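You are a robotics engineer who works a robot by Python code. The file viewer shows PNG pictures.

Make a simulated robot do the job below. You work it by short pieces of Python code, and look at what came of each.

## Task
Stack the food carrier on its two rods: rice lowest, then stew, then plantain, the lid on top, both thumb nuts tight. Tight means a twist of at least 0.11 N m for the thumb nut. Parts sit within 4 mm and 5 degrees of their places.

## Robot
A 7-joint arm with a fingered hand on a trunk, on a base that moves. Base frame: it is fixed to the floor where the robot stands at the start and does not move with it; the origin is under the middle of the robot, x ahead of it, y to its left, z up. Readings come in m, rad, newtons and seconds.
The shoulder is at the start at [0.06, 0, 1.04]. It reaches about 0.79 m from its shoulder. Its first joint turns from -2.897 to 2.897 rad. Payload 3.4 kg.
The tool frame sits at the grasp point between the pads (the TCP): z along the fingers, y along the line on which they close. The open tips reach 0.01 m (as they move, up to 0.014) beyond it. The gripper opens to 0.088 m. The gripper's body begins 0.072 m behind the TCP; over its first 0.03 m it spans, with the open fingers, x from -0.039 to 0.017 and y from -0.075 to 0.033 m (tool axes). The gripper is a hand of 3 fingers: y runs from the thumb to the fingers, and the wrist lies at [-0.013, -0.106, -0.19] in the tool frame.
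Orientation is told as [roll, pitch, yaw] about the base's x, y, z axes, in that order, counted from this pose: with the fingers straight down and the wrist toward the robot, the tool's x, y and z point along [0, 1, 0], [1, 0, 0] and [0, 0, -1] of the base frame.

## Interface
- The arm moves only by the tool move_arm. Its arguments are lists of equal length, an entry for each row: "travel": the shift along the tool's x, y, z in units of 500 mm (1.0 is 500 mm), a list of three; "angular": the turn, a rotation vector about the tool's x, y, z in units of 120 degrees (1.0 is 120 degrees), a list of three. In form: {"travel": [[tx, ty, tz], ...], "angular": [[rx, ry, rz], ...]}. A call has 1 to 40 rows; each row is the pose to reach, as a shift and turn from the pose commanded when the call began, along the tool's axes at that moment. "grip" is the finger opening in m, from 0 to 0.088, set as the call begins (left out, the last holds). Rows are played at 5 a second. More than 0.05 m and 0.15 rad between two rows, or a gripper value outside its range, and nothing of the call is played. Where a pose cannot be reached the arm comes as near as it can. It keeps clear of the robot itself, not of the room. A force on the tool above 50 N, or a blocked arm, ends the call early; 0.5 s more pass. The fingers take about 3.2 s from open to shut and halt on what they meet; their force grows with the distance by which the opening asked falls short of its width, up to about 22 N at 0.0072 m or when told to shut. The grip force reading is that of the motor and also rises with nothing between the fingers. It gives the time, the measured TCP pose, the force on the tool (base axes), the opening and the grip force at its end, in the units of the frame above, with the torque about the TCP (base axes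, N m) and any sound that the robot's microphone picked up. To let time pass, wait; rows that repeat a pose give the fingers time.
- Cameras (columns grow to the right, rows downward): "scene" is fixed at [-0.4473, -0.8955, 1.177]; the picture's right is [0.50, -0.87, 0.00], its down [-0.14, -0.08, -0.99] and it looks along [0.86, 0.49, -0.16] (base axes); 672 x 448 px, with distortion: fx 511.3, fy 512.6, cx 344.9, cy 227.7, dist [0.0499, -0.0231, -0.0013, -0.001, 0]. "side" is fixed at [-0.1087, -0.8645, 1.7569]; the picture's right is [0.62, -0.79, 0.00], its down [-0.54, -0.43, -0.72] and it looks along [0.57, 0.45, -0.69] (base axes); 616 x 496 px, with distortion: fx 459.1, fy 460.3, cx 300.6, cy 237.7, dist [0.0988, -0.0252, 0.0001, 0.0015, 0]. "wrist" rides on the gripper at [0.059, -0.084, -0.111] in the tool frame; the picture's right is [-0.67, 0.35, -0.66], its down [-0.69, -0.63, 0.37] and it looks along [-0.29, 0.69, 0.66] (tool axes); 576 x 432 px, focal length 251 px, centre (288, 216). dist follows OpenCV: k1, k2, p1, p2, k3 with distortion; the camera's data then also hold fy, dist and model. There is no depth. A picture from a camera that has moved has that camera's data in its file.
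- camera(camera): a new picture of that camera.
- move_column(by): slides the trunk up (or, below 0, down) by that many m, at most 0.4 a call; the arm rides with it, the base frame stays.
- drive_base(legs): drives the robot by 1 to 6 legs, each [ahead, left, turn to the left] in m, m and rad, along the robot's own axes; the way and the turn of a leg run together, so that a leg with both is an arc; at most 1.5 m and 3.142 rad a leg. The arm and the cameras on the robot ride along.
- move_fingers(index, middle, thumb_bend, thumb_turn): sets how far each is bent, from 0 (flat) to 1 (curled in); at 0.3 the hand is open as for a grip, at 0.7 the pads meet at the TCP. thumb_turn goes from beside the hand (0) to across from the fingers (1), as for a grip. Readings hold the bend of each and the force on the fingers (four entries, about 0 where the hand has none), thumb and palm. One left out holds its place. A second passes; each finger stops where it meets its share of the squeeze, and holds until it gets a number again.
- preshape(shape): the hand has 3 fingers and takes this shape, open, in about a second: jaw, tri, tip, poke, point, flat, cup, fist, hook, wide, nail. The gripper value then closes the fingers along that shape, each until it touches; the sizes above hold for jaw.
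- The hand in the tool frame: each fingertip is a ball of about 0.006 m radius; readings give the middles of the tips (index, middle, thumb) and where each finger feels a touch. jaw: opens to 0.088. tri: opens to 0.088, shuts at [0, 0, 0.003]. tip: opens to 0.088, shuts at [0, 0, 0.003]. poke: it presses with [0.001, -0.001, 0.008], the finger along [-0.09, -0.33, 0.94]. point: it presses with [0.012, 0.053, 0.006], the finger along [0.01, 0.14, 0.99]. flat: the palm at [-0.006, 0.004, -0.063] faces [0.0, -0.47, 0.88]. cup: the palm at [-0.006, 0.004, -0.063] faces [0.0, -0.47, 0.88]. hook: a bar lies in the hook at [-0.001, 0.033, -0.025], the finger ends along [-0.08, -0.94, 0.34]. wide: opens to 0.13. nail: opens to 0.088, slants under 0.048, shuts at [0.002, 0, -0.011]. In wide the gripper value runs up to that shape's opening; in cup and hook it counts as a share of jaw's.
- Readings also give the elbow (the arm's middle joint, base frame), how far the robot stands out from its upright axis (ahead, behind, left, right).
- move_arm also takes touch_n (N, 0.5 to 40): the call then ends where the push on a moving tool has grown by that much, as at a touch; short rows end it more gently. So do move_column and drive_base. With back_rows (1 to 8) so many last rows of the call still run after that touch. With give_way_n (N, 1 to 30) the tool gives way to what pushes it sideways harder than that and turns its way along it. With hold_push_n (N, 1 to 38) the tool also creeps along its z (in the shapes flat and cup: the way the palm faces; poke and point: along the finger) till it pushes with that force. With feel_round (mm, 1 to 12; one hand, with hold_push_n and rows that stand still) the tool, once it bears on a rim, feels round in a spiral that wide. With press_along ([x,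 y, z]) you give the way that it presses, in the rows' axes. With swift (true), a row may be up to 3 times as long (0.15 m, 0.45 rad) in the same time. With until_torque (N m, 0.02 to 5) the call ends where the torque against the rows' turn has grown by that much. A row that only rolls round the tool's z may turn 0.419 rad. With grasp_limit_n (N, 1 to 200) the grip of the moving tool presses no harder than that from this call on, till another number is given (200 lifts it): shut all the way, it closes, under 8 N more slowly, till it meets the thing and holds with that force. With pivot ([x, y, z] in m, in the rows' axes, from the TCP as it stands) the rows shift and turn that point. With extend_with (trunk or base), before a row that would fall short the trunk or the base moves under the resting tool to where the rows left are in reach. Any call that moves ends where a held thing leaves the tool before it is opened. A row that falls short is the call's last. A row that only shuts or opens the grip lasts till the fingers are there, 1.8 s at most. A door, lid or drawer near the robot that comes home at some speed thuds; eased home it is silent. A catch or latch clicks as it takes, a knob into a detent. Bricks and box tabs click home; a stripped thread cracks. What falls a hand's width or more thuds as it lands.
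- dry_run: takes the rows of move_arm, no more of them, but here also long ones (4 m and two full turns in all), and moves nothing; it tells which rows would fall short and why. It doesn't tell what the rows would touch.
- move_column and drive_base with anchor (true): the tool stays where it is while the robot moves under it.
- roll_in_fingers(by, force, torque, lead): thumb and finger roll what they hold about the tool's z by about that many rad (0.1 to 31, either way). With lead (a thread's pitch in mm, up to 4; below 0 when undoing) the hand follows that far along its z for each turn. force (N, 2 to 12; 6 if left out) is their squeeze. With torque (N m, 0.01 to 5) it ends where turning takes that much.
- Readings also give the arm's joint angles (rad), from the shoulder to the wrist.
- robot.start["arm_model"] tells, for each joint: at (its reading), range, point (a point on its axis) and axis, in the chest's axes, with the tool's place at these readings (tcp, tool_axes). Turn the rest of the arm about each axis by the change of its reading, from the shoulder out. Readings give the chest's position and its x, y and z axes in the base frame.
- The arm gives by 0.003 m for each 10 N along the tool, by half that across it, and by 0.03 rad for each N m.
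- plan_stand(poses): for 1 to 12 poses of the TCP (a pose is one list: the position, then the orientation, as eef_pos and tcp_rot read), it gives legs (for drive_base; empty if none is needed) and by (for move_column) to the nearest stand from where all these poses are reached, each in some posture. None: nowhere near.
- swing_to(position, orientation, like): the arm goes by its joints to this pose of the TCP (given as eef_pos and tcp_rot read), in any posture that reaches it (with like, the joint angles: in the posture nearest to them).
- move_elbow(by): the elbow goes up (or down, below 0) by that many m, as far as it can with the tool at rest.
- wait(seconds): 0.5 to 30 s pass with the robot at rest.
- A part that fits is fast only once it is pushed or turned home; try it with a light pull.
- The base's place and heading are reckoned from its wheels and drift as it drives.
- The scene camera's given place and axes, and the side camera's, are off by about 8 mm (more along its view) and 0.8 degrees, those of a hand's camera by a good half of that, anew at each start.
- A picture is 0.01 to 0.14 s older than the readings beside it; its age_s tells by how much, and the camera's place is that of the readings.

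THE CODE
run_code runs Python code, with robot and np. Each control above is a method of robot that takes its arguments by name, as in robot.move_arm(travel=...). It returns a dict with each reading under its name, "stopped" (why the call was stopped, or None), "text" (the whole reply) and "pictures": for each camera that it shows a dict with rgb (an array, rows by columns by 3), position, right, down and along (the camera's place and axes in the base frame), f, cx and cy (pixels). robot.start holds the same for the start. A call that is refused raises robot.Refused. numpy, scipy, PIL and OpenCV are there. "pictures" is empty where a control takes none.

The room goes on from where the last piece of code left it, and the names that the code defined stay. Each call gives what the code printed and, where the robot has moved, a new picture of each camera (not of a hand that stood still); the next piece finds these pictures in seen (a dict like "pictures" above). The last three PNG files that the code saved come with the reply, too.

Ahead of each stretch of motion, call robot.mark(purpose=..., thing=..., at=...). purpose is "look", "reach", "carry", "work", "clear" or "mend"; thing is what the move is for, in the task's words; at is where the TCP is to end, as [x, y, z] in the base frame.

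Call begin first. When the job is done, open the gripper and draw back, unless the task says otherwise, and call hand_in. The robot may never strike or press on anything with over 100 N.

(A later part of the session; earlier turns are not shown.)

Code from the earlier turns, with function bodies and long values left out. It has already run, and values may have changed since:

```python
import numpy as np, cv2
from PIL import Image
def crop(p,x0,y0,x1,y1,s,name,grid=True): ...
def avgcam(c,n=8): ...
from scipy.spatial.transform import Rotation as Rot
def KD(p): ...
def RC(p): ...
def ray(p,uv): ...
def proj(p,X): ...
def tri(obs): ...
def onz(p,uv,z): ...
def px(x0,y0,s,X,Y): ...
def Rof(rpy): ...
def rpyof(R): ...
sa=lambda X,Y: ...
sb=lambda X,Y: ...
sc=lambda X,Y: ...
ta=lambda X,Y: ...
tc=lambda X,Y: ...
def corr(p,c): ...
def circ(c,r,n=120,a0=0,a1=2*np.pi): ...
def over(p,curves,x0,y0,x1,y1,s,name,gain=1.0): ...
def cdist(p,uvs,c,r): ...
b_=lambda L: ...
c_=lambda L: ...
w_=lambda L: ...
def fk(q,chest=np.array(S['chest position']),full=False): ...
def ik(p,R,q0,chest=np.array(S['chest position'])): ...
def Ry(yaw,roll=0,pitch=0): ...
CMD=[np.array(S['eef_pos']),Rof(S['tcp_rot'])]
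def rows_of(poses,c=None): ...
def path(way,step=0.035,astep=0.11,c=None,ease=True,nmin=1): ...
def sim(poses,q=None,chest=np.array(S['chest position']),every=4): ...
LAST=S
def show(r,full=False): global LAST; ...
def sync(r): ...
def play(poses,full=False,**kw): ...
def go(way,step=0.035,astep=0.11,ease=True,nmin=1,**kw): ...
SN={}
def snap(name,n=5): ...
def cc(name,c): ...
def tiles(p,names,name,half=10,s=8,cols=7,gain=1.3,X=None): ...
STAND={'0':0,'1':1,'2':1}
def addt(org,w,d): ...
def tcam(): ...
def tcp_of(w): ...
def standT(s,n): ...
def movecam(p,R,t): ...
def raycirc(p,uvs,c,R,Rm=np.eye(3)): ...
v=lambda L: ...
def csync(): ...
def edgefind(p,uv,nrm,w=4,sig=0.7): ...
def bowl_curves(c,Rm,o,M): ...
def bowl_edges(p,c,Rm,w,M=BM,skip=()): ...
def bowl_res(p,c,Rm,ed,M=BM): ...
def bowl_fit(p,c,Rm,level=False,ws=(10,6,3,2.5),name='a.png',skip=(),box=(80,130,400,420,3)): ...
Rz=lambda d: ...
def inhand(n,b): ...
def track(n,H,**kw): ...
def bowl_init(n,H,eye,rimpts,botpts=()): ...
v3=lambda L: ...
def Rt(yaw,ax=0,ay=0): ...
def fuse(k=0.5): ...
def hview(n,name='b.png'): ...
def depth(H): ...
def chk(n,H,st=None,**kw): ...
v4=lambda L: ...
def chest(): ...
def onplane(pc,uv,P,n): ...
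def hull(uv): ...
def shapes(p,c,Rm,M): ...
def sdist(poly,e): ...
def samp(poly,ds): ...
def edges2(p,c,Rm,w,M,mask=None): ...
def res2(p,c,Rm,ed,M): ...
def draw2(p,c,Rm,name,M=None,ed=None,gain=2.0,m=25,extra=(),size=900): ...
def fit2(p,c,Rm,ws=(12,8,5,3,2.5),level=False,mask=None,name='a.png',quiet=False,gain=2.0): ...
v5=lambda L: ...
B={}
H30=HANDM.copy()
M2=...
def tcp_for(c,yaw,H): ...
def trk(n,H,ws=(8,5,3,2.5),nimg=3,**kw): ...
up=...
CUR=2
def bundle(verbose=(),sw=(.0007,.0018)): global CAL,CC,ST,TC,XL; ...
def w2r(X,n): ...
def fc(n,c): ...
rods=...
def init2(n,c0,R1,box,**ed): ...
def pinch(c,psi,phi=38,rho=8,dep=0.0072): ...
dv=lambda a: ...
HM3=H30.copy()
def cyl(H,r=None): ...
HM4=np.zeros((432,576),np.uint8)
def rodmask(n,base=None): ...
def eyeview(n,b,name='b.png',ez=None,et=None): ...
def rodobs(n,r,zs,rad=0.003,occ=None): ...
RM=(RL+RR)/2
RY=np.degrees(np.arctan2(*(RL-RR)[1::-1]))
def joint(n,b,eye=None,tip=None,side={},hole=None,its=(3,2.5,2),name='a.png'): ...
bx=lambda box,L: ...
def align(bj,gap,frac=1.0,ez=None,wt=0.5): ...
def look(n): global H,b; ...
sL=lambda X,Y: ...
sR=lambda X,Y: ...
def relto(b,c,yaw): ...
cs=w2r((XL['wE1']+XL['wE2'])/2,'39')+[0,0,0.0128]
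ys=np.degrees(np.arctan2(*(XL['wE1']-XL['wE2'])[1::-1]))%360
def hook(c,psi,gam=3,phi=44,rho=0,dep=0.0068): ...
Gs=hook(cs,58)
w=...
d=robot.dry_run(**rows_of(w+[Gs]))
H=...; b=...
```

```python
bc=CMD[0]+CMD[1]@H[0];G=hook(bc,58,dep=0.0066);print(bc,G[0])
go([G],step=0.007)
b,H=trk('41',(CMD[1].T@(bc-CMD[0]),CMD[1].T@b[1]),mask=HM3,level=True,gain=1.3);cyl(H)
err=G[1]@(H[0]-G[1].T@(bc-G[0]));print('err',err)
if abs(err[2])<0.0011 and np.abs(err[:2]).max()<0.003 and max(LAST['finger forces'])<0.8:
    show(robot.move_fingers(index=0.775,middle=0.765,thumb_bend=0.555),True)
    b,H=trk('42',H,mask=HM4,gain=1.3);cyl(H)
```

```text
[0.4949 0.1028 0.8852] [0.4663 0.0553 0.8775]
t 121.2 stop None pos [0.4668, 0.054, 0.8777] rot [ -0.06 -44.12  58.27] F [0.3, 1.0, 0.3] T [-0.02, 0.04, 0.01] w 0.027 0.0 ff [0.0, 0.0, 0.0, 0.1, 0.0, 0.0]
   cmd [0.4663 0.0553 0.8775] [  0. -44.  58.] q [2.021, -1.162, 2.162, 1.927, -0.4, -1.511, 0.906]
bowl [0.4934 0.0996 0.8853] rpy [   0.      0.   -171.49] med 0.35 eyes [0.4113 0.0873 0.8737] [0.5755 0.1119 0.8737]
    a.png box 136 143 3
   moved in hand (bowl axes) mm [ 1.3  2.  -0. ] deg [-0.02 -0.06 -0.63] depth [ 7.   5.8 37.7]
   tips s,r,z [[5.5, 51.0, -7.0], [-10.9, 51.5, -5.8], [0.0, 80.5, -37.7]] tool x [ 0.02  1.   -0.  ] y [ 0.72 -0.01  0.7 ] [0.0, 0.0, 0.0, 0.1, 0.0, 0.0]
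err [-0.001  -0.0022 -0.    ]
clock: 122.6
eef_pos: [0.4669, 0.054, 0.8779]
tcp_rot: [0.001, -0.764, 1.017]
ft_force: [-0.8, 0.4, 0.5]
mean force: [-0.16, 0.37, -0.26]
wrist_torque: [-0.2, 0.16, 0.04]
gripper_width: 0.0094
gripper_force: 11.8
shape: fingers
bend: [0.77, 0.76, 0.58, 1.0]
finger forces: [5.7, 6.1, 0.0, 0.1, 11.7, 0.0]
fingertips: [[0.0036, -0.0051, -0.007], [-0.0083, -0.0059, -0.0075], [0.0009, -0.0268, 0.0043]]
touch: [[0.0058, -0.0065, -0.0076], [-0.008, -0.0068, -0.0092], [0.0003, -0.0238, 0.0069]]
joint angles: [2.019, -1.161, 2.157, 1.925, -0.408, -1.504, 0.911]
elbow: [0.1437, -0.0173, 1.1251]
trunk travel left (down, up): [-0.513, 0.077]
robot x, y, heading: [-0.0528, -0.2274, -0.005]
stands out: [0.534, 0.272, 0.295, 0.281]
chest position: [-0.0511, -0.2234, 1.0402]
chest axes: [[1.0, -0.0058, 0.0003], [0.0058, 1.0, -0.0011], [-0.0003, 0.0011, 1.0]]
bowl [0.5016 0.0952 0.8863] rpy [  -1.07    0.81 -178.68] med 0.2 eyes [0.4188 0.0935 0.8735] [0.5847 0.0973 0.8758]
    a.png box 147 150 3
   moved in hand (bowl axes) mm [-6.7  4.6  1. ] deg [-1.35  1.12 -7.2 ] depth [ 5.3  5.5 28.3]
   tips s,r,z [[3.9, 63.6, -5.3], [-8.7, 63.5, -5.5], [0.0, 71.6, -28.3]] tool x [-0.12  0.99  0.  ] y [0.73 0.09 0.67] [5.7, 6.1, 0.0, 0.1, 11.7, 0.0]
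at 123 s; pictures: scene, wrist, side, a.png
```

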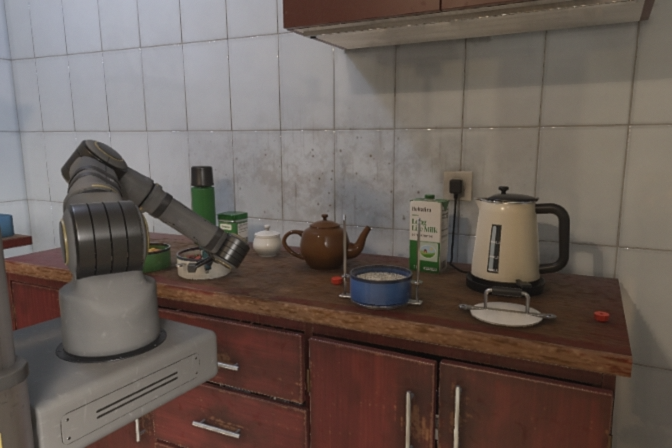

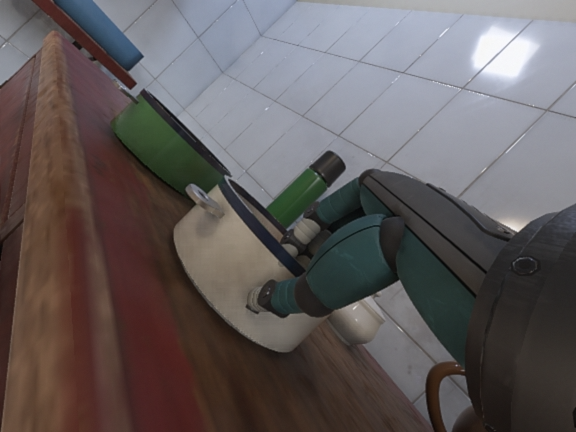

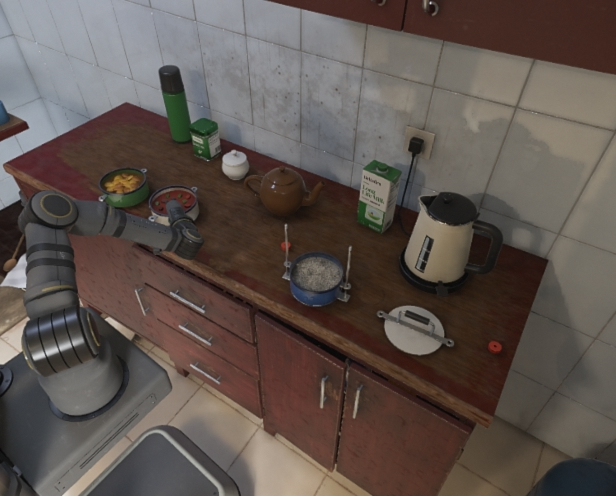

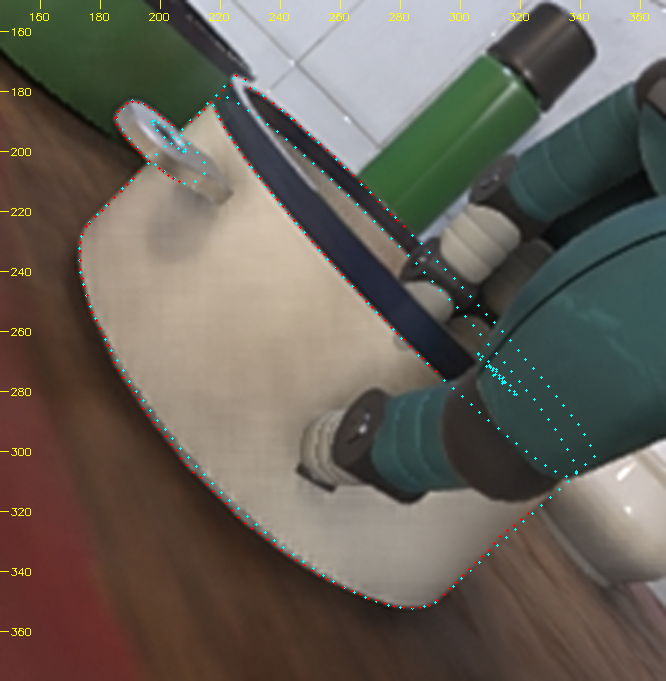

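```python
robot.mark(purpose='carry',thing='stew bowl',at=[0.482,-0.39,0.938])
go([(CMD[0]+[0,-0.004,0.022],CMD[1])],step=0.005)
b,H=trk('43',H,mask=HM4,gain=1.3);cyl(H)
def carry(b,c,yaw,lev=0.0):
    y0=np.degrees(np.arctan2(b[1][1,0],b[1][0,0])); tilt=Rot.from_matrix(Rz(y0).T@b[1]).as_rotvec()
    Rb=Rz(yaw)@Rot.from_rotvec(tilt*(1-lev)).as_matrix(); R=Rb@H[1].T
    return np.array(c)-R@H[0],R
w=path([carry(b,[0.505,0.0,0.925],160,.3),carry(b,[0.51,-0.13,0.94],128,.5)],step=.018,astep=.055)
w2=path([carry(b,[0.515,-0.21,1.07],116,.5),carry(b,[0.525,-0.33,1.095],106,.5),carry(b,np.r_[RM[:2],1.092],RY,.5)],c=w[-1],step=.02,astep=.055)
w3=path([carry(b,np.r_[RM[:2],0.945],RY,.5)],c=w2[-1],step=.04)
sim(w+w2+w3,chest=chest());print(len(w),len(w2),np.degrees(rpyof(w3[-1][1])));print(robot.dry_run(**rows_of((w+w2+w3)[1::2]))['text'])
```

```text
t 124.9 stop stopped in row 7: the held thing left the tool; the commanded pose is now the measured one pos [0.4646, 0.0505, 0.8998] rot [ -0.11 -44.    58.33] F [-0.8, -1.3, 0.2] T [-0.02, 0.0, -0.01] w 0.0 1.5 ff [0.0, 0.1, 0.0, 0.1, 3.0, 0.0]
   cmd [0.4646 0.0505 0.8998] [ -0.11 -44.    58.33] q [1.997, -1.11, 2.11, 1.958, -0.447, -1.508, 0.935]
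bowl [0.5049 0.0978 0.9111] rpy [ -5.01   1.19 177.06] med 0.73 eyes [0.4223 0.1031 0.8978] [0.5881 0.0945 0.9013]
    a.png box 150 147 4
   moved in hand (bowl axes) mm [-3.2 -5.8  0.5] deg [-3.46  0.35 -4.17] depth [ 5.   2.1 16.3]
   tips s,r,z [[3.3, 73.5, -5.0], [-8.8, 70.4, -2.1], [0.0, 74.1, -16.3]] tool x [-0.11  0.99 -0.03] y [0.77 0.1  0.63] [0.0, 0.1, 0.0, 0.1, 3.0, 0.0]
0 [0.4639 0.0448 0.901 ] [ 1.99 -1.1   2.1   1.99 -0.44 -1.51  0.93] 0.0 elbow [ 0.14 -0.02  1.14]
4 [ 0.4566 -0.0139  0.9131] [ 1.93 -1.02  2.03  2.2  -0.4  -1.47  0.91] 0.0 elbow [ 0.12 -0.02  1.16]
8 [ 0.4526 -0.0627  0.922 ] [ 1.86 -0.95  1.96  2.36 -0.31 -1.36  0.89] 0.0 elbow [ 0.1  -0.02  1.18]
12 [ 0.4499 -0.1033  0.929 ] [ 1.77 -0.9   1.91  2.46 -0.2  -1.21  0.88] 0.0 elbow [ 0.08 -0.02  1.19]
16 [ 0.4489 -0.1308  0.9328] [ 1.66 -0.88  1.86  2.51 -0.04 -1.02  0.85] 0.0 elbow [ 0.06 -0.02  1.2 ]
20 [ 0.4492 -0.1405  0.9705] [ 1.51 -0.79  1.66  2.53 -0.11 -0.86  0.84] 0.0 elbow [ 0.03 -0.04  1.22]
24 [ 0.4521 -0.1733  1.039 ] [ 1.28 -0.7   1.28  2.5  -0.34 -0.62  0.91] 0.0 elbow [-0.   -0.06  1.25]
28 [ 0.4588 -0.2373  1.0772] [ 1.28 -0.62  1.09  2.43 -0.5  -0.5   0.94] 0.0 elbow [-0.   -0.08  1.26]
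32 [ 0.4675 -0.3123  1.088 ] [ 1.45 -0.49  1.08  2.35 -0.55 -0.5   0.88] 0.0 elbow [ 0.03 -0.11  1.28]
36 [ 0.4739 -0.3821  1.0857] [ 1.7  -0.3   1.2   2.26 -0.56 -0.51  0.73] 0.0 elbow [ 0.05 -0.16  1.29]
40 [ 0.4745 -0.3884  1.0115] [ 1.53  0.24  1.17  2.33 -0.05 -0.64 -0.2 ] 0.0 elbow [ 0.04 -0.3   1.29]
43 [ 0.4745 -0.3884  0.938 ] [ 1.32  0.57  0.94  2.34 -0.08 -0.88 -0.44] 0.0 elbow [ 0.08 -0.37  1.25]
18 20 [ -1.0123 -41.6147 -16.3387]
every row is in reach
fingertips at the last pose, as now bent (base frame): [[0.469, -0.382, 0.938], [0.466, -0.395, 0.94], [0.468, -0.384, 0.927]]
at 125 s; pictures: scene, wrist, side, a.png
```

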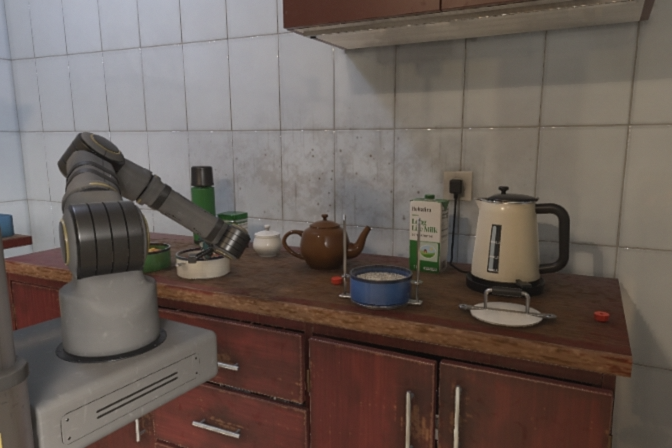

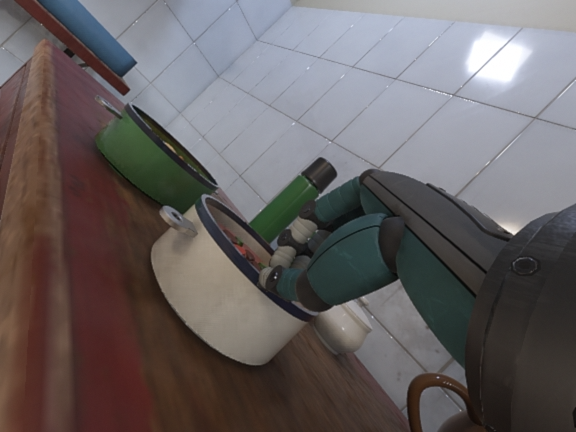

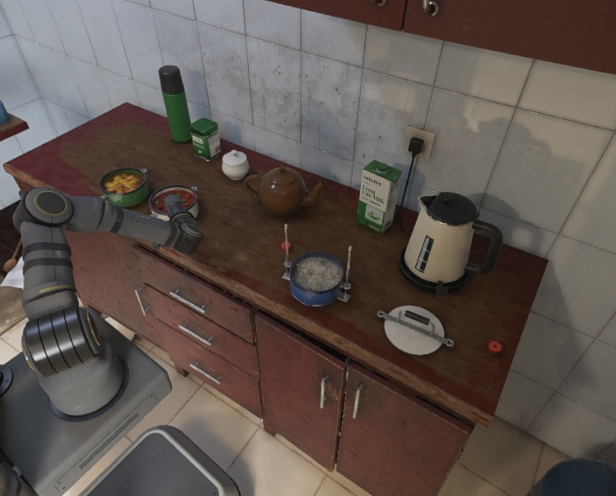

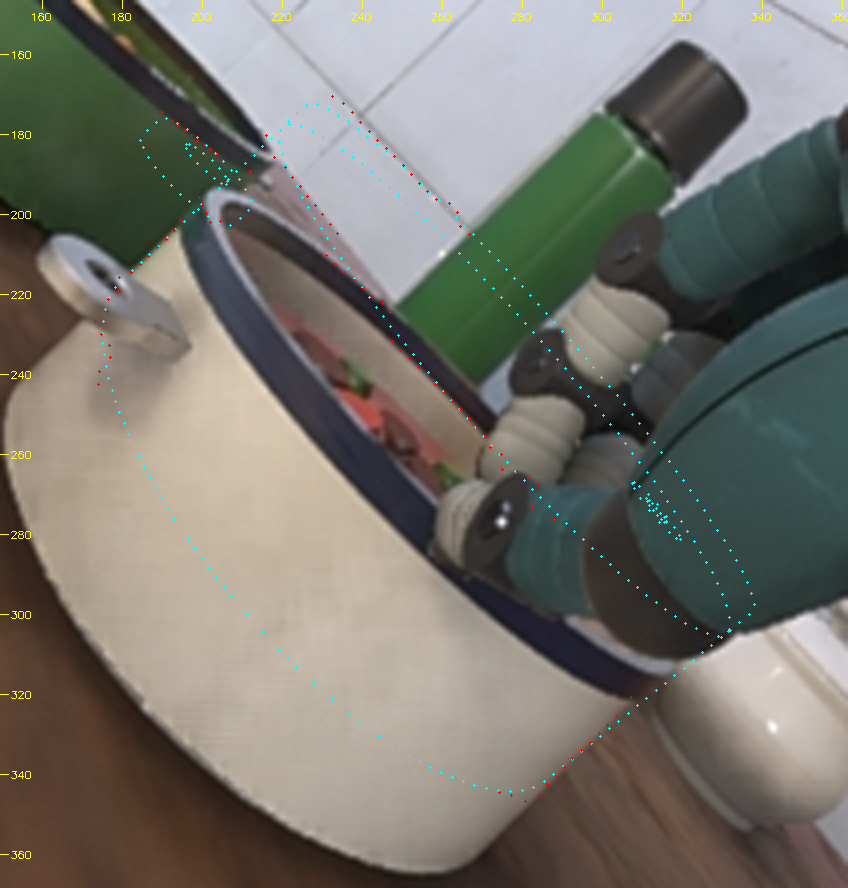

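```python
import inspect
print(LAST['text'])
snap('44',5);STAND['44']=CUR
Image.fromarray(np.clip(SN['44']['wrist']['rgb']*1.3,0,255).astype(np.uint8)).resize((1152,864),Image.LANCZOS).save('a.png')
Image.fromarray(np.clip(SN['44']['side']['rgb']*1.2,0,255).astype(np.uint8)).resize((1232,992),Image.LANCZOS).save('b.png')
Image.fromarray(np.clip(SN['44']['scene']['rgb']*1.2,0,255).astype(np.uint8)).resize((1344,896),Image.LANCZOS).save('c.png')
print(M2)
```

```text
clock: 124.9
eef_pos: [0.4646, 0.0505, 0.8998]
tcp_rot: [-0.002, -0.768, 1.018]
ft_force: [-0.8, -1.3, 0.2]
wrist_torque: [-0.02, 0.0, -0.01]
gripper_width: 0.0
gripper_force: 1.5
shape: fingers
bend: [0.78, 0.76, 0.6, 1.0]
finger forces: [0.0, 0.1, 0.0, 0.1, 3.0, 0.0]
fingertips: [[0.0049, -0.0092, -0.0069], [-0.0083, -0.0059, -0.0075], [0.0017, -0.0172, 0.0013]]
touch: [-, -, [0.0008, -0.0128, -0.0005]]
joint angles: [1.997, -1.11, 2.11, 1.958, -0.447, -1.508, 0.935]
elbow: [0.1352, -0.019, 1.1401]
joints allow a turn about the tool's z of: [4.538, -4.712]
trunk travel left (down, up): [-0.513, 0.077]
robot x, y, heading: [-0.0528, -0.2274, -0.005]
stands out: [0.529, 0.272, 0.291, 0.281]
chest position: [-0.0511, -0.2236, 1.0402]
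chest axes: [[1.0, -0.0059, 0.0003], [0.0059, 1.0, -0.0009], [-0.0003, 0.0009, 1.0]]
stopped in row 7: the held thing left the tool; the commanded pose is now the measured one
{'Rt': np.float64(0.06878294047164463), 'zt': 0.001, 'zb': np.float64(-0.005408880924667577), 'R': np.float64(0.06795350051034), 'z1': np.float64(-0.050597573275921286), 'R2': np.float64(0.066), 'z2': np.float64(-0.0505), 'ex': 0.083, 'ez': np.float64(-0.0116174778683689), 'et': np.float64(0.0037479605467377044), 'eo': np.float64(0.009528772023416964)}
at 125 s; pictures: a.png, b.png, c.png
```

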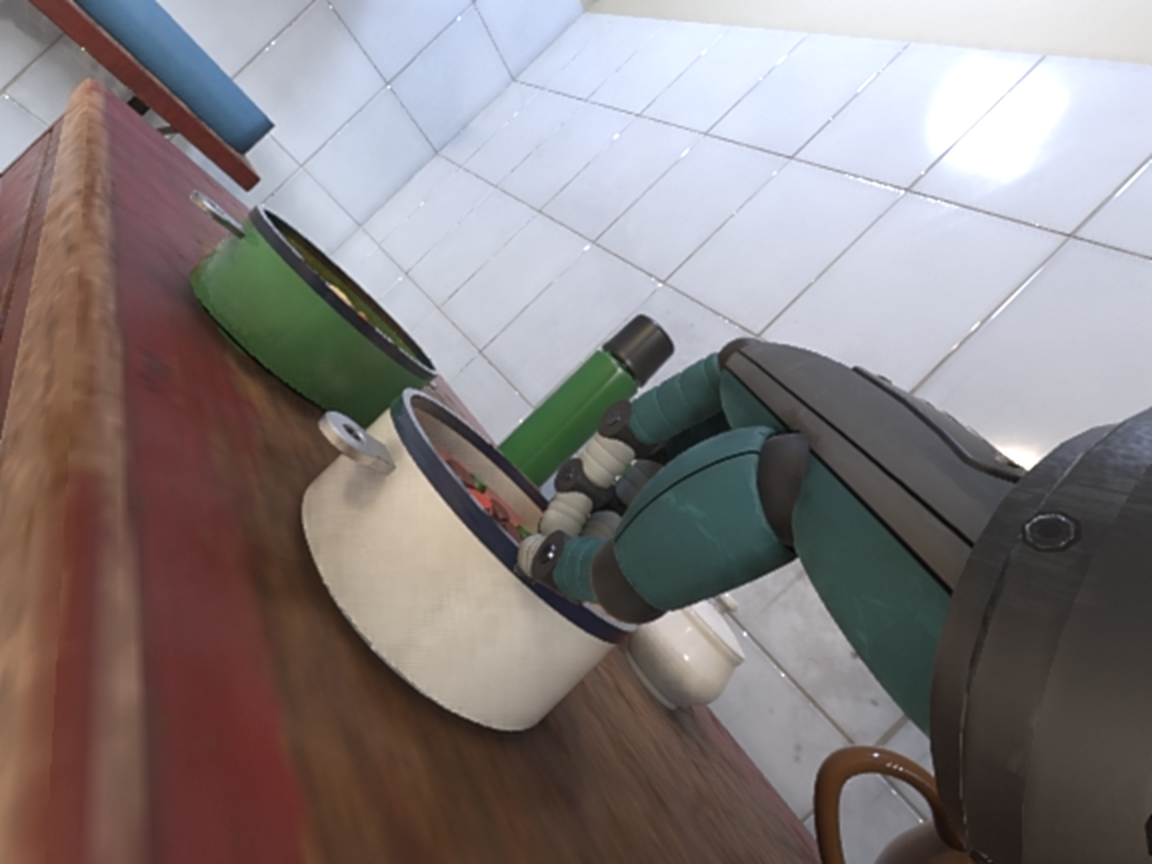

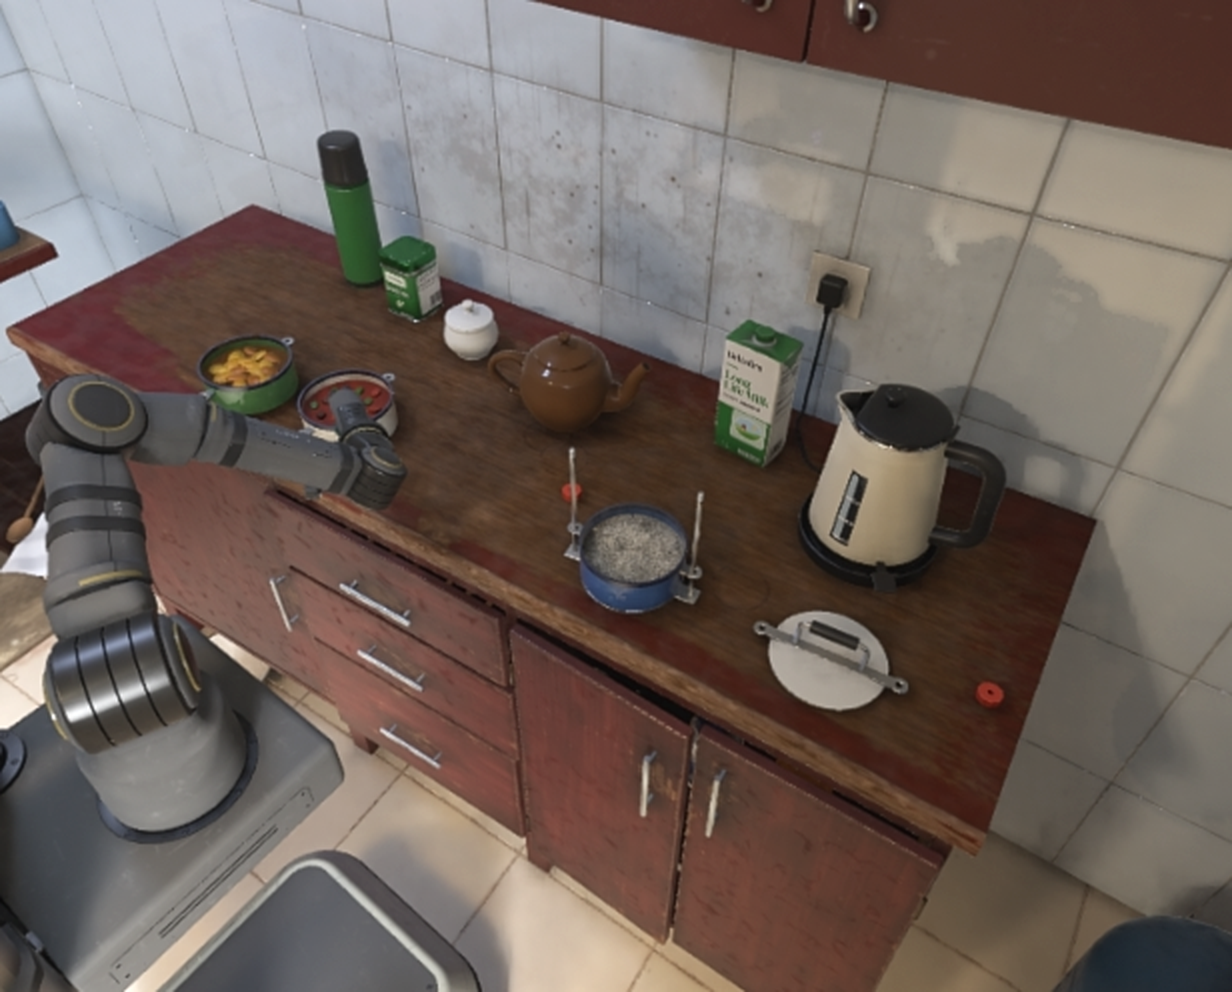

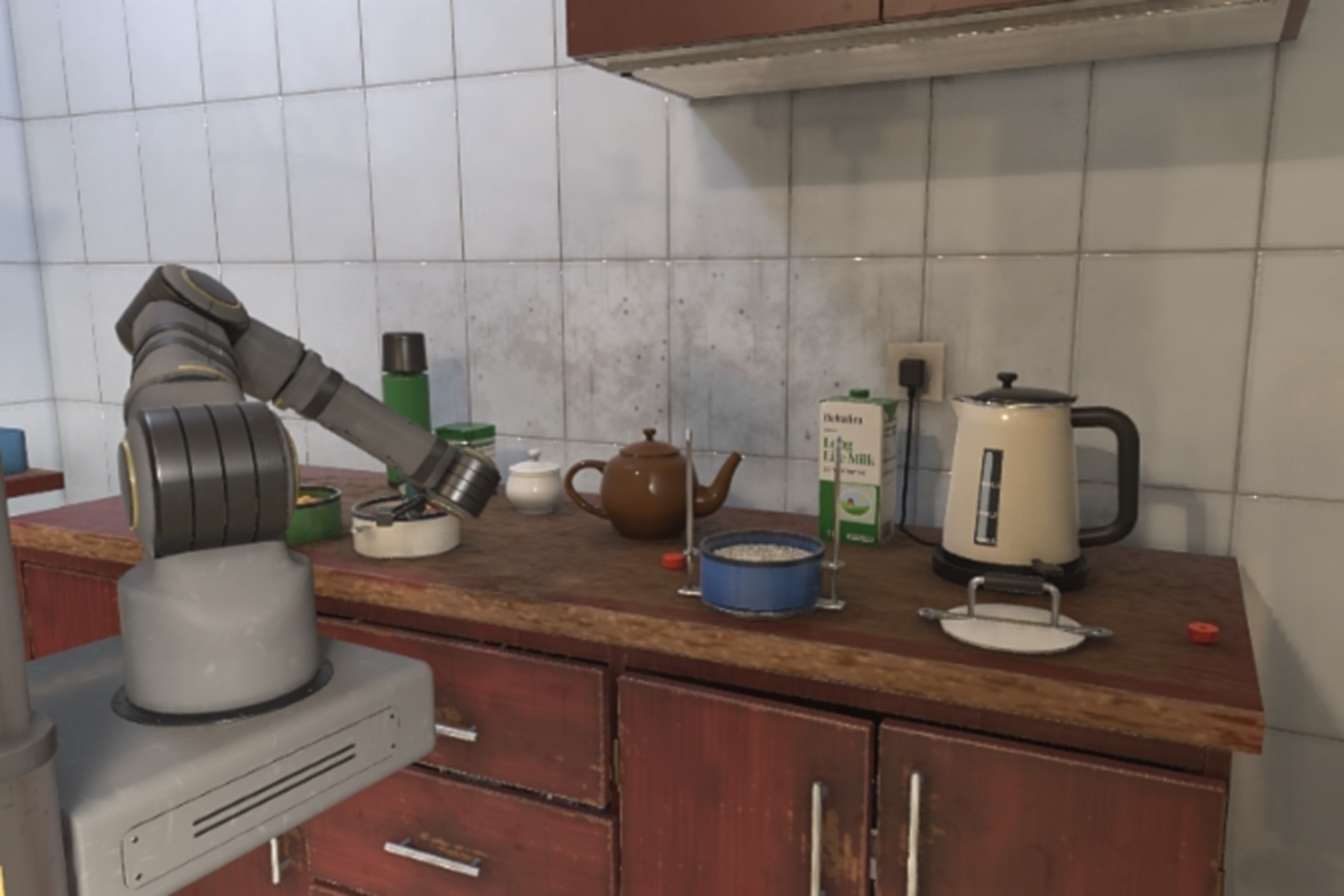

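```python
for k,d in SN.items():
    r=d.get('r')
    if r and r.get('shape')=='fingers' :
        print(k,r['clock'],'bend',r.get('bend'),'ff',[r['finger forces'][i] for i in (0,1,4)],'gf',r['gripper_force'],'F',r['ft_force'],'T',r['wrist_torque'],'tips',(np.array(r['fingertips'])*1000).round(1).tolist(),'z',r['eef_pos'][2],np.degrees(r['tcp_rot']).round(1))
H=init2('44',(0.502,0.093,0.886),Rz(178),(150,147,4),body=[(215,188),(340,255),(450,375),(150,255),(5,430),(60,610),(200,765),(430,873),(560,780)],eye=[(38,255),(62,233),(100,330)],band=[(240,360),(430,555),(560,660)])
b,H=trk('44',H,mask=H30,gain=1.3);cyl(H)
```

```text
3 8.6 bend [0.25, 0.25, 0.22, 0.97] ff [0.1, 0.1, 0.0] gf 0.1 F [-0.3, 0.6, 0.2] T [0.03, 0.0, -0.02] tips [[6.4, 54.6, 0.1], [-9.4, 57.3, 1.7], [0.0, -54.1, 0.2]] z 0.942 [  0.2  -0.1 -27.8]
4 12.1 bend [0.25, 0.25, 0.21, 0.97] ff [0.0, 0.0, 0.0] gf 0.0 F [0.9, -0.2, -0.5] T [-0.02, 0.01, -0.02] tips [[6.4, 54.6, 0.1], [-9.4, 57.3, 1.7], [0.0, -54.1, 0.2]] z 0.8791 [  0.2  -0.2 -28.4]
5 15.1 bend [0.18, 0.19, 0.13, 1.0] ff [0.0, 5.0, 5.0] gf 4.4 F [0.5, 0.8, -0.1] T [0.04, 0.13, 0.03] tips [[7.1, 63.3, -5.6], [-12.2, 65.5, 0.1], [-12.8, -51.7, -1.4]] z 0.8799 [  0.1  -0.2 -28.2]
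16 46.3 bend [0.13, 0.17, 0.0, 0.92] ff [0.3, 1.0, 0.0] gf 0.5 F [-1.5, 1.1, 0.8] T [0.0, -0.02, 0.0] tips [[7.3, 68.0, -7.8], [-7.9, 69.1, -2.1], [5.1, -72.4, -12.1]] z 0.8805 [ -0.1   5.6 -20.3]
28 84.0 bend [0.6, 0.61, 0.39, 0.99] ff [0.0, 0.1, 0.0] gf 0.0 F [0.1, 0.3, 0.3] T [0.03, -0.02, 0.0] tips [[5.4, 16.3, 3.0], [-9.2, 16.7, 2.8], [-1.2, -42.1, 2.0]] z 0.8828 [-10.3 -37.6 -55.8]
29 87.5 bend [0.8, 0.78, 0.43, 0.99] ff [2.8, 0.0, 0.6] gf 1.4 F [1.9, -1.3, 0.0] T [0.02, 0.01, -0.04] tips [[2.8, -10.2, -11.9], [-8.9, -5.6, -10.7], [-1.2, -42.1, 2.0]] z 0.8908 [ -0.1 -44.9 -39.9]
30 91.5 bend [0.75, 0.78, 0.52, 1.0] ff [5.7, 6.4, 9.5] gf 10.8 F [-2.3, -0.1, 4.2] T [0.17, 0.11, 0.05] tips [[4.0, -4.0, -3.2], [-8.5, -4.8, -10.1], [1.4, -31.5, 3.7]] z 0.8847 [ -2.3 -44.7 -38.4]
31 94.2 bend [0.72, 0.72, 0.47, 1.0] ff [0.1, 0.1, 0.0] gf 0.1 F [0.1, 0.1, -0.3] T [0.0, 0.03, 0.0] tips [[5.3, 2.2, 1.2], [-8.8, 1.8, -0.4], [-0.5, -37.4, 1.9]] z 0.886 [ -0.3 -45.  -39.7]
32 96.0 bend [0.77, 0.76, 0.57, 1.0] ff [8.1, 6.7, 13.7] gf 14.3 F [-0.4, 1.9, 1.6] T [0.25, 0.23, 0.03] tips [[4.6, -5.9, -5.6], [-9.4, -3.3, -6.5], [-0.9, -28.6, 3.9]] z 0.8862 [ -0.1 -44.6 -39.9]
33 98.0 bend [0.78, 0.77, 0.56, 1.0] ff [6.8, 5.8, 13.2] gf 12.4 F [0.3, -0.5, -3.9] T [0.12, 0.19, 0.01] tips [[3.7, -9.1, -7.3], [-9.4, -4.7, -7.5], [-0.4, -29.5, 3.9]] z 0.9037 [ -0.1 -44.8 -40.2]
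34 100.0 bend [0.78, 0.77, 0.56, 1.0] ff [6.6, 5.9, 13.0] gf 13.1 F [0.1, -0.5, -4.3] T [0.14, 0.21, -0.05] tips [[3.7, -9.1, -7.3], [-9.4, -4.7, -7.5], [-0.4, -29.5, 3.9]] z 0.9039 [ -0.1 -44.8 -40.2]
35 104.5 bend [0.78, 0.77, 0.57, 1.0] ff [7.7, 4.9, 12.6] gf 12.2 F [-0.2, 0.2, -5.3] T [0.09, 0.25, 0.03] tips [[3.7, -9.1, -7.3], [-9.0, -5.5, -8.1], [0.3, -28.8, 4.2]] z 1.0387 [  3.2 -39.8 -13.2]
36 106.6 bend [0.78, 0.78, 0.57, 1.0] ff [7.6, 5.0, 12.6] gf 12.6 F [0.1, 0.4, -4.2] T [0.06, 0.24, -0.03] tips [[3.7, -9.1, -7.3], [-9.3, -6.0, -8.3], [0.3, -28.8, 4.2]] z 1.0349 [  2.9 -40.   -5.4]
37 109.4 bend [0.78, 0.78, 0.57, 1.0] ff [7.4, 5.0, 12.1] gf 12.4 F [0.2, -0.1, -5.4] T [-0.01, 0.22, 0.03] tips [[3.7, -9.1, -7.3], [-9.3, -6.0, -8.3], [0.3, -28.8, 4.2]] z 1.0155 [  2.9 -40.2  -5.6]
38 113.5 bend [0.78, 0.78, 0.32, 0.99] ff [7.8, 4.7, 12.2] gf 12.5 F [-0.3, -1.4, 0.5] T [0.1, 0.28, 0.02] tips [[4.1, -9.2, -7.3], [-7.6, -5.9, -9.1], [1.1, -28.8, 5.1]] z 0.893 [  0.9 -38.8  -4.4]
39 114.4 bend [0.72, 0.72, 0.42, 1.0] ff [0.0, 0.0, 0.1] gf 0.0 F [0.1, 0.4, 0.6] T [-0.02, 0.02, 0.03] tips [[3.7, 1.2, 1.8], [-9.7, 1.9, 1.2], [-0.7, -40.5, 2.5]] z 0.8921 [  0.3 -39.   -4. ]
40 118.9 bend [0.72, 0.72, 0.42, 1.0] ff [0.0, 0.0, 0.1] gf 0.1 F [-0.3, -0.1, 0.0] T [0.01, 0.01, -0.01] tips [[3.9, 2.1, 1.0], [-8.6, 3.0, 0.3], [-0.7, -40.5, 2.5]] z 0.9036 [ -0.1 -44.2  57.9]
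41 121.2 bend [0.72, 0.72, 0.42, 1.0] ff [0.0, 0.0, 0.0] gf 0.0 F [0.3, 1.0, 0.3] T [-0.02, 0.04, 0.01] tips [[3.9, 2.1, 1.0], [-8.6, 3.0, 0.3], [-0.7, -40.5, 2.5]] z 0.8777 [ -0.1 -44.1  58.3]
42 122.6 bend [0.77, 0.76, 0.58, 1.0] ff [5.7, 6.1, 11.7] gf 11.8 F [-0.8, 0.4, 0.5] T [-0.2, 0.16, 0.04] tips [[3.6, -5.1, -7.0], [-8.3, -5.9, -7.5], [0.9, -26.8, 4.3]] z 0.8779 [  0.1 -43.8  58.3]
43 124.9 bend [0.78, 0.76, 0.6, 1.0] ff [0.0, 0.1, 3.0] gf 1.5 F [-0.8, -1.3, 0.2] T [-0.02, 0.0, -0.01] tips [[4.9, -9.2, -6.9], [-8.3, -5.9, -7.5], [1.7, -17.2, 1.3]] z 0.8998 [ -0.1 -44.   58.3]
44 124.9 bend [0.78, 0.76, 0.6, 1.0] ff [0.0, 0.1, 3.0] gf 1.5 F [-0.8, -1.3, 0.2] T [-0.02, 0.0, -0.01] tips [[4.9, -9.2, -6.9], [-8.3, -5.9, -7.5], [1.7, -17.2, 1.3]] z 0.8998 [ -0.1 -44.   58.3]
init [ 0.6  2.  -2.1 -1.  -1.   1.5  0.9 -0.6 -0.2 -0.5  0.6  0.1  1.1 -1.  -0.8]
bowl [0.5065 0.1016 0.8858] rpy [   0.11   -0.24 -179.62] med 0.27 eyes [0.4234 0.101  0.8745] [0.5894 0.1021 0.8738]
    a.png box 125 169 4
   moved in hand (bowl axes) mm [-1.4 -1.1 -1.1] deg [-0.29 -0.64 -0.33] depth [-14.1 -16.8  -2.6]
   tips s,r,z [[2.8, 76.8, 14.1], [-8.8, 74.1, 16.8], [0.0, 76.4, 2.6]] tool x [-0.11  0.99 -0.  ] y [0.71 0.08 0.7 ] [0.0, 0.1, 0.0, 0.1, 3.0, 0.0]
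at 125 s; pictures: a.png
```

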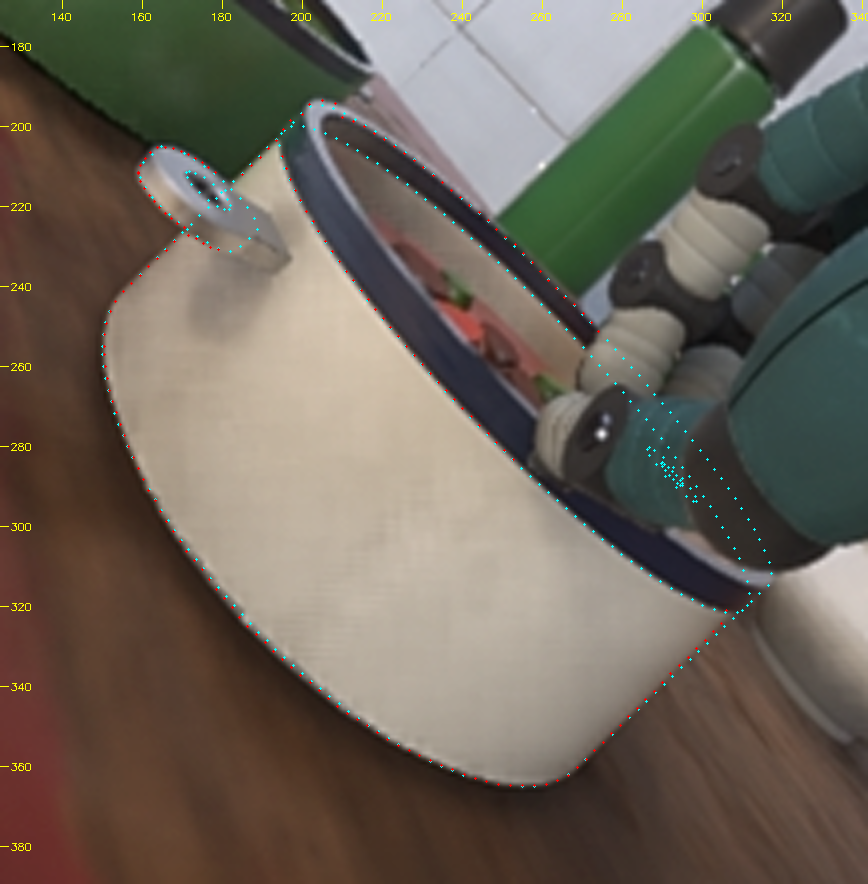

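```python
b44=b
for n in ['31','32','33','34','35','36','37','38','41','42']:
    if n in B:
        Hh=inhand(n,B[n]); print(n,B[n][0],Rot.from_matrix(B[n][1]).as_euler('xyz',degrees=True).round(1),'tcp in bowl', (lambda t:(np.hypot(t[0],t[1]).round(4),t[2].round(4)))(-Hh[1].T@Hh[0]),SN[n]['r'].get('touch')); cyl(Hh,SN[n]['r'])
ims=[crop(np.clip(SN[n]['wrist']['rgb']*1.5,0,255),225,215,335,335,4,None) for n in ['32','34','37','38','41','42']]
Image.fromarray(np.vstack([np.hstack(ims[:3]),np.hstack(ims[3:])])).save('a.png')
```

```text
31 [ 0.5177 -0.4034  0.8945] [ 0.   0.  77.6] tcp in bowl (np.float64(0.0552), np.float64(-0.0078)) None
   tips s,r,z [[3.2, 52.2, -7.1], [-13.5, 56.4, -6.2], [0.0, 80.1, -35.6]] tool x [ 0.12  0.99 -0.01] y [ 0.7  -0.08  0.71] [0.1, 0.1, 0.0, 0.0, 0.0, 0.1]
32 [ 0.517  -0.4047  0.894 ] [-1.8  0.7 76. ] tcp in bowl (np.float64(0.0551), np.float64(-0.0079)) [[0.0056, -0.0091, -0.0042], [-0.0093, -0.0062, -0.0092], [-0.002, -0.0249, 0.0074]]
   tips s,r,z [[4.7, 62.8, -7.9], [-10.2, 63.7, -5.4], [0.0, 73.4, -30.2]] tool x [ 0.11  0.99 -0.  ] y [ 0.73 -0.08  0.68] [8.1, 6.7, 0.0, 0.0, 13.7, 0.1]
33 [ 0.5119 -0.413   0.9158] [-4.   3.3 63.8] tcp in bowl (np.float64(0.0509), np.float64(-0.0079)) [[0.0048, -0.0095, -0.0086], [-0.0096, -0.0077, -0.0095], [-0.001, -0.026, 0.0058]]
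   tips s,r,z [[3.3, 62.6, -8.1], [-11.4, 60.5, -5.6], [0.0, 71.0, -29.9]] tool x [0.02 1.   0.04] y [ 0.76 -0.04  0.64] [6.8, 5.8, 0.0, 0.0, 13.2, 0.0]
34 [ 0.5133 -0.413   0.916 ] [-3.5  3.9 71.9] tcp in bowl (np.float64(0.0522), np.float64(-0.0079)) [[0.0048, -0.0103, -0.0087], [-0.0092, -0.0084, -0.0095], [-0.0009, -0.0258, 0.0064]]
   tips s,r,z [[3.1, 63.8, -8.0], [-11.3, 61.8, -5.6], [0.0, 72.2, -29.9]] tool x [0.03 1.   0.04] y [ 0.76 -0.05  0.64] [6.6, 5.9, 0.0, 0.0, 13.0, 0.0]
35 [ 0.5303 -0.4239  1.0479] [-1.1 -1.8 94. ] tcp in bowl (np.float64(0.0523), np.float64(-0.0077)) [[0.0047, -0.0098, -0.0097], [-0.0087, -0.0088, -0.0112], [-0.0013, -0.0264, 0.0074]]
   tips s,r,z [[4.1, 64.4, -7.8], [-9.3, 61.4, -5.0], [0.0, 71.8, -29.2]] tool x [-0.09  1.    0.01] y [0.77 0.07 0.64] [7.7, 4.9, 0.1, 0.1, 12.6, 0.1]
36 [ 0.5296 -0.4139  1.0438] [ -1.   -1.8 102.7] tcp in bowl (np.float64(0.0521), np.float64(-0.0078)) [[0.0047, -0.0104, -0.0089], [-0.0087, -0.0091, -0.0103], [-0.0011, -0.0255, 0.0076]]
   tips s,r,z [[4.2, 64.1, -7.9], [-9.6, 61.7, -5.2], [0.0, 71.6, -29.3]] tool x [-0.09  1.    0.01] y [0.77 0.07 0.63] [7.6, 5.0, 0.0, 0.0, 12.6, 0.0]
37 [ 0.5296 -0.4116  1.0254] [ -1.4  -1.3 101.1] tcp in bowl (np.float64(0.052), np.float64(-0.0078)) [[0.0057, -0.0101, -0.0093], [-0.0087, -0.009, -0.0107], [0.0, -0.0262, 0.0071]]
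   tips s,r,z [[4.1, 64.1, -7.9], [-9.7, 61.6, -5.3], [0.0, 71.6, -29.3]] tool x [-0.1   1.    0.01] y [0.77 0.07 0.63] [7.4, 5.0, 0.0, 0.1, 12.1, 0.0]
38 [ 0.5289 -0.4117  0.8989] [-3.4  4.8 95.7] tcp in bowl (np.float64(0.052), np.float64(-0.0017)) [[0.0053, -0.0117, -0.0102], [-0.0082, -0.01, -0.0119], [0.0001, -0.0244, 0.0068]]
   tips s,r,z [[2.1, 64.1, -0.6], [-10.5, 62.0, 1.8], [0.0, 72.9, -22.1]] tool x [-0.1   0.99  0.09] y [0.82 0.03 0.57] [7.8, 4.7, 0.0, 0.0, 12.2, 0.1]
41 [0.4934 0.0996 0.8853] [   0.     0.  -171.5] tcp in bowl (np.float64(0.0531), np.float64(-0.0077)) None
   tips s,r,z [[5.5, 51.0, -7.0], [-10.9, 51.5, -5.8], [0.0, 80.5, -37.7]] tool x [ 0.02  1.   -0.  ] y [ 0.72 -0.01  0.7 ] [0.0, 0.0, 0.0, 0.1, 0.0, 0.0]
42 [0.5016 0.0952 0.8863] [  -1.1    0.8 -178.7] tcp in bowl (np.float64(0.0546), np.float64(-0.0071)) [[0.0058, -0.0065, -0.0076], [-0.008, -0.0068, -0.0092], [0.0003, -0.0238, 0.0069]]
   tips s,r,z [[3.9, 63.6, -5.3], [-8.7, 63.5, -5.5], [0.0, 71.6, -28.3]] tool x [-0.12  0.99  0.  ] y [0.73 0.09 0.67] [5.7, 6.1, 0.0, 0.1, 11.7, 0.0]
at 125 s; pictures: a.png
```

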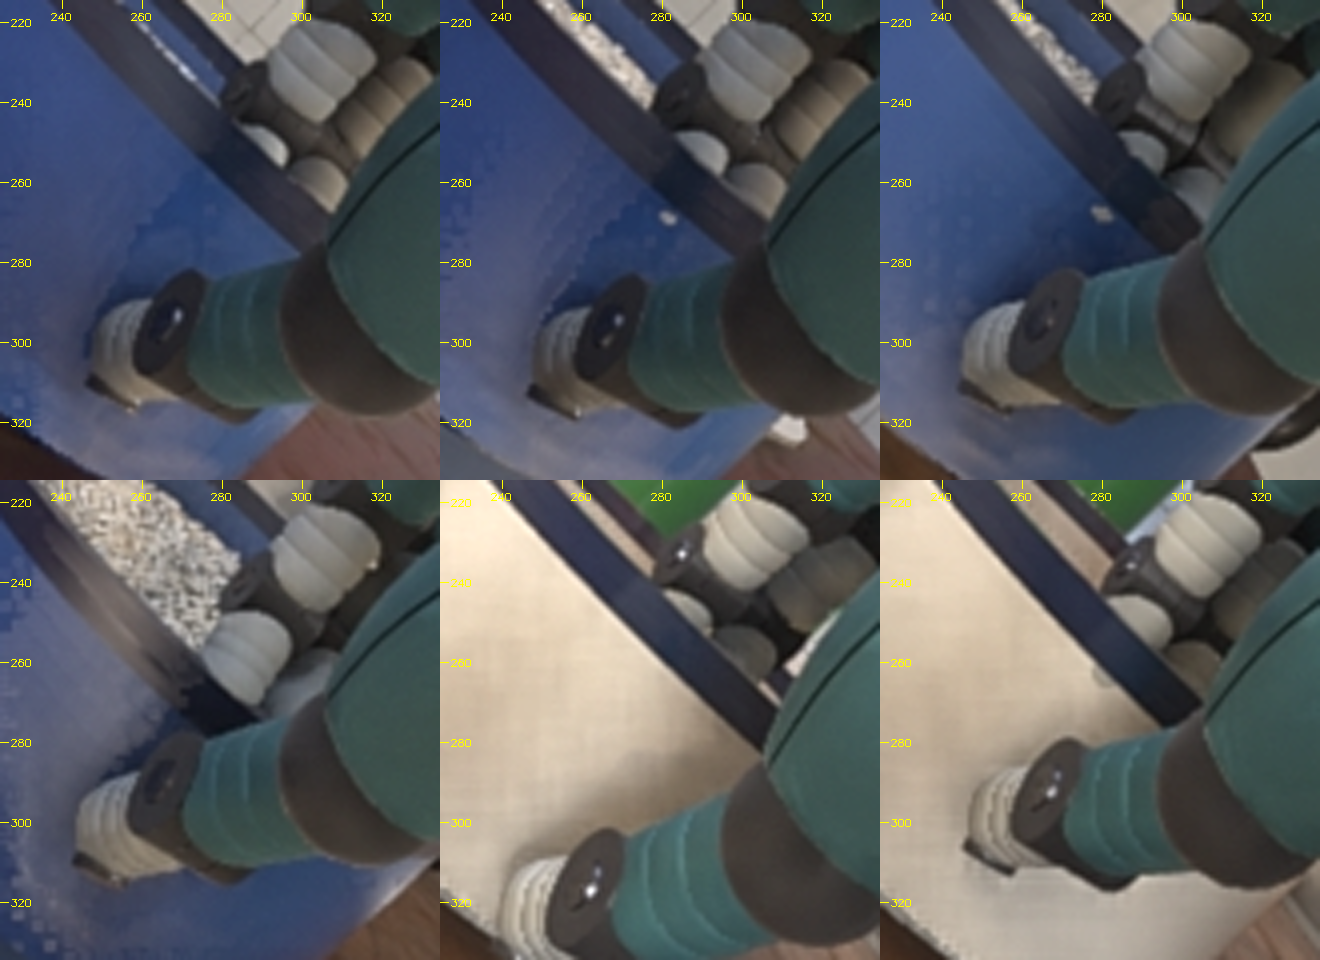

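```python
T=hook(b44[0],58.3,gam=0,phi=34,dep=0.0074);print(T[0])
robot.mark(purpose='mend',thing='stew',at=T[0].tolist())
r=robot.move_fingers(index=0.72,middle=0.72,thumb_bend=0.47);show(r);print(r['fingertips'],r['bend'])
r=go([(T[0]+[0,0,.016],Rt(58.3,-37)),T],step=.005,astep=.05,touch_n=3)
c=b44[0]
b,H=trk('45',(CMD[1].T@(c-CMD[0]),CMD[1].T@b44[1]),mask=HM3,gain=1.3);cyl(H)
```

```text
[0.4751 0.0553 0.876 ]
t 126.1 stop None pos [0.4656, 0.0511, 0.9001] rot [ -0.06 -44.    58.33] F [-0.8, -1.1, -0.5] T [0.0, -0.01, 0.01] w 0.0187 0.2 ff [0.0, 0.1, 0.1, 0.1, 0.0, 0.1]
   cmd [0.4646 0.0505 0.8998] [ -0.11 -44.    58.33] q [1.997, -1.112, 2.112, 1.957, -0.445, -1.508, 0.935]
[[0.004, 0.0023, 0.0004], [-0.0089, 0.0022, 0.0005], [-0.0017, -0.0325, 0.002]] [0.72, 0.72, 0.6, 1.0]
t 128.5 stop None pos [0.4759, 0.0545, 0.877] rot [  0.   -34.32  58.38] F [0.5, 0.2, -1.0] T [-0.01, -0.01, 0.0] w 0.0187 0.0 ff [0.0, 0.1, 0.0, 0.0, 0.1, 0.0]
   cmd [0.4751 0.0553 0.876 ] [  0.  -34.   58.3] q [1.984, -1.147, 2.072, 1.869, -0.576, -1.367, 1.033]
bowl [0.506  0.1009 0.8848] rpy [   0.26   -0.15 -179.67] med 0.18 eyes [0.423  0.1004 0.8734] [0.589  0.1013 0.8729]
    a.png box 147 134 3
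   moved in hand (bowl axes) mm [ 2.2  0.2 -1.7] deg [ 0.39 -0.14 -0.12] depth [ 7.7  7.4 28.8]
   tips s,r,z [[6.8, 52.5, -7.7], [-9.0, 52.6, -7.4], [0.0, 80.0, -28.8]] tool x [ 0.01  1.   -0.  ] y [ 0.82 -0.01  0.57] [0.0, 0.1, 0.0, 0.0, 0.1, 0.0]
at 129 s; pictures: scene, wrist, side, a.png
```

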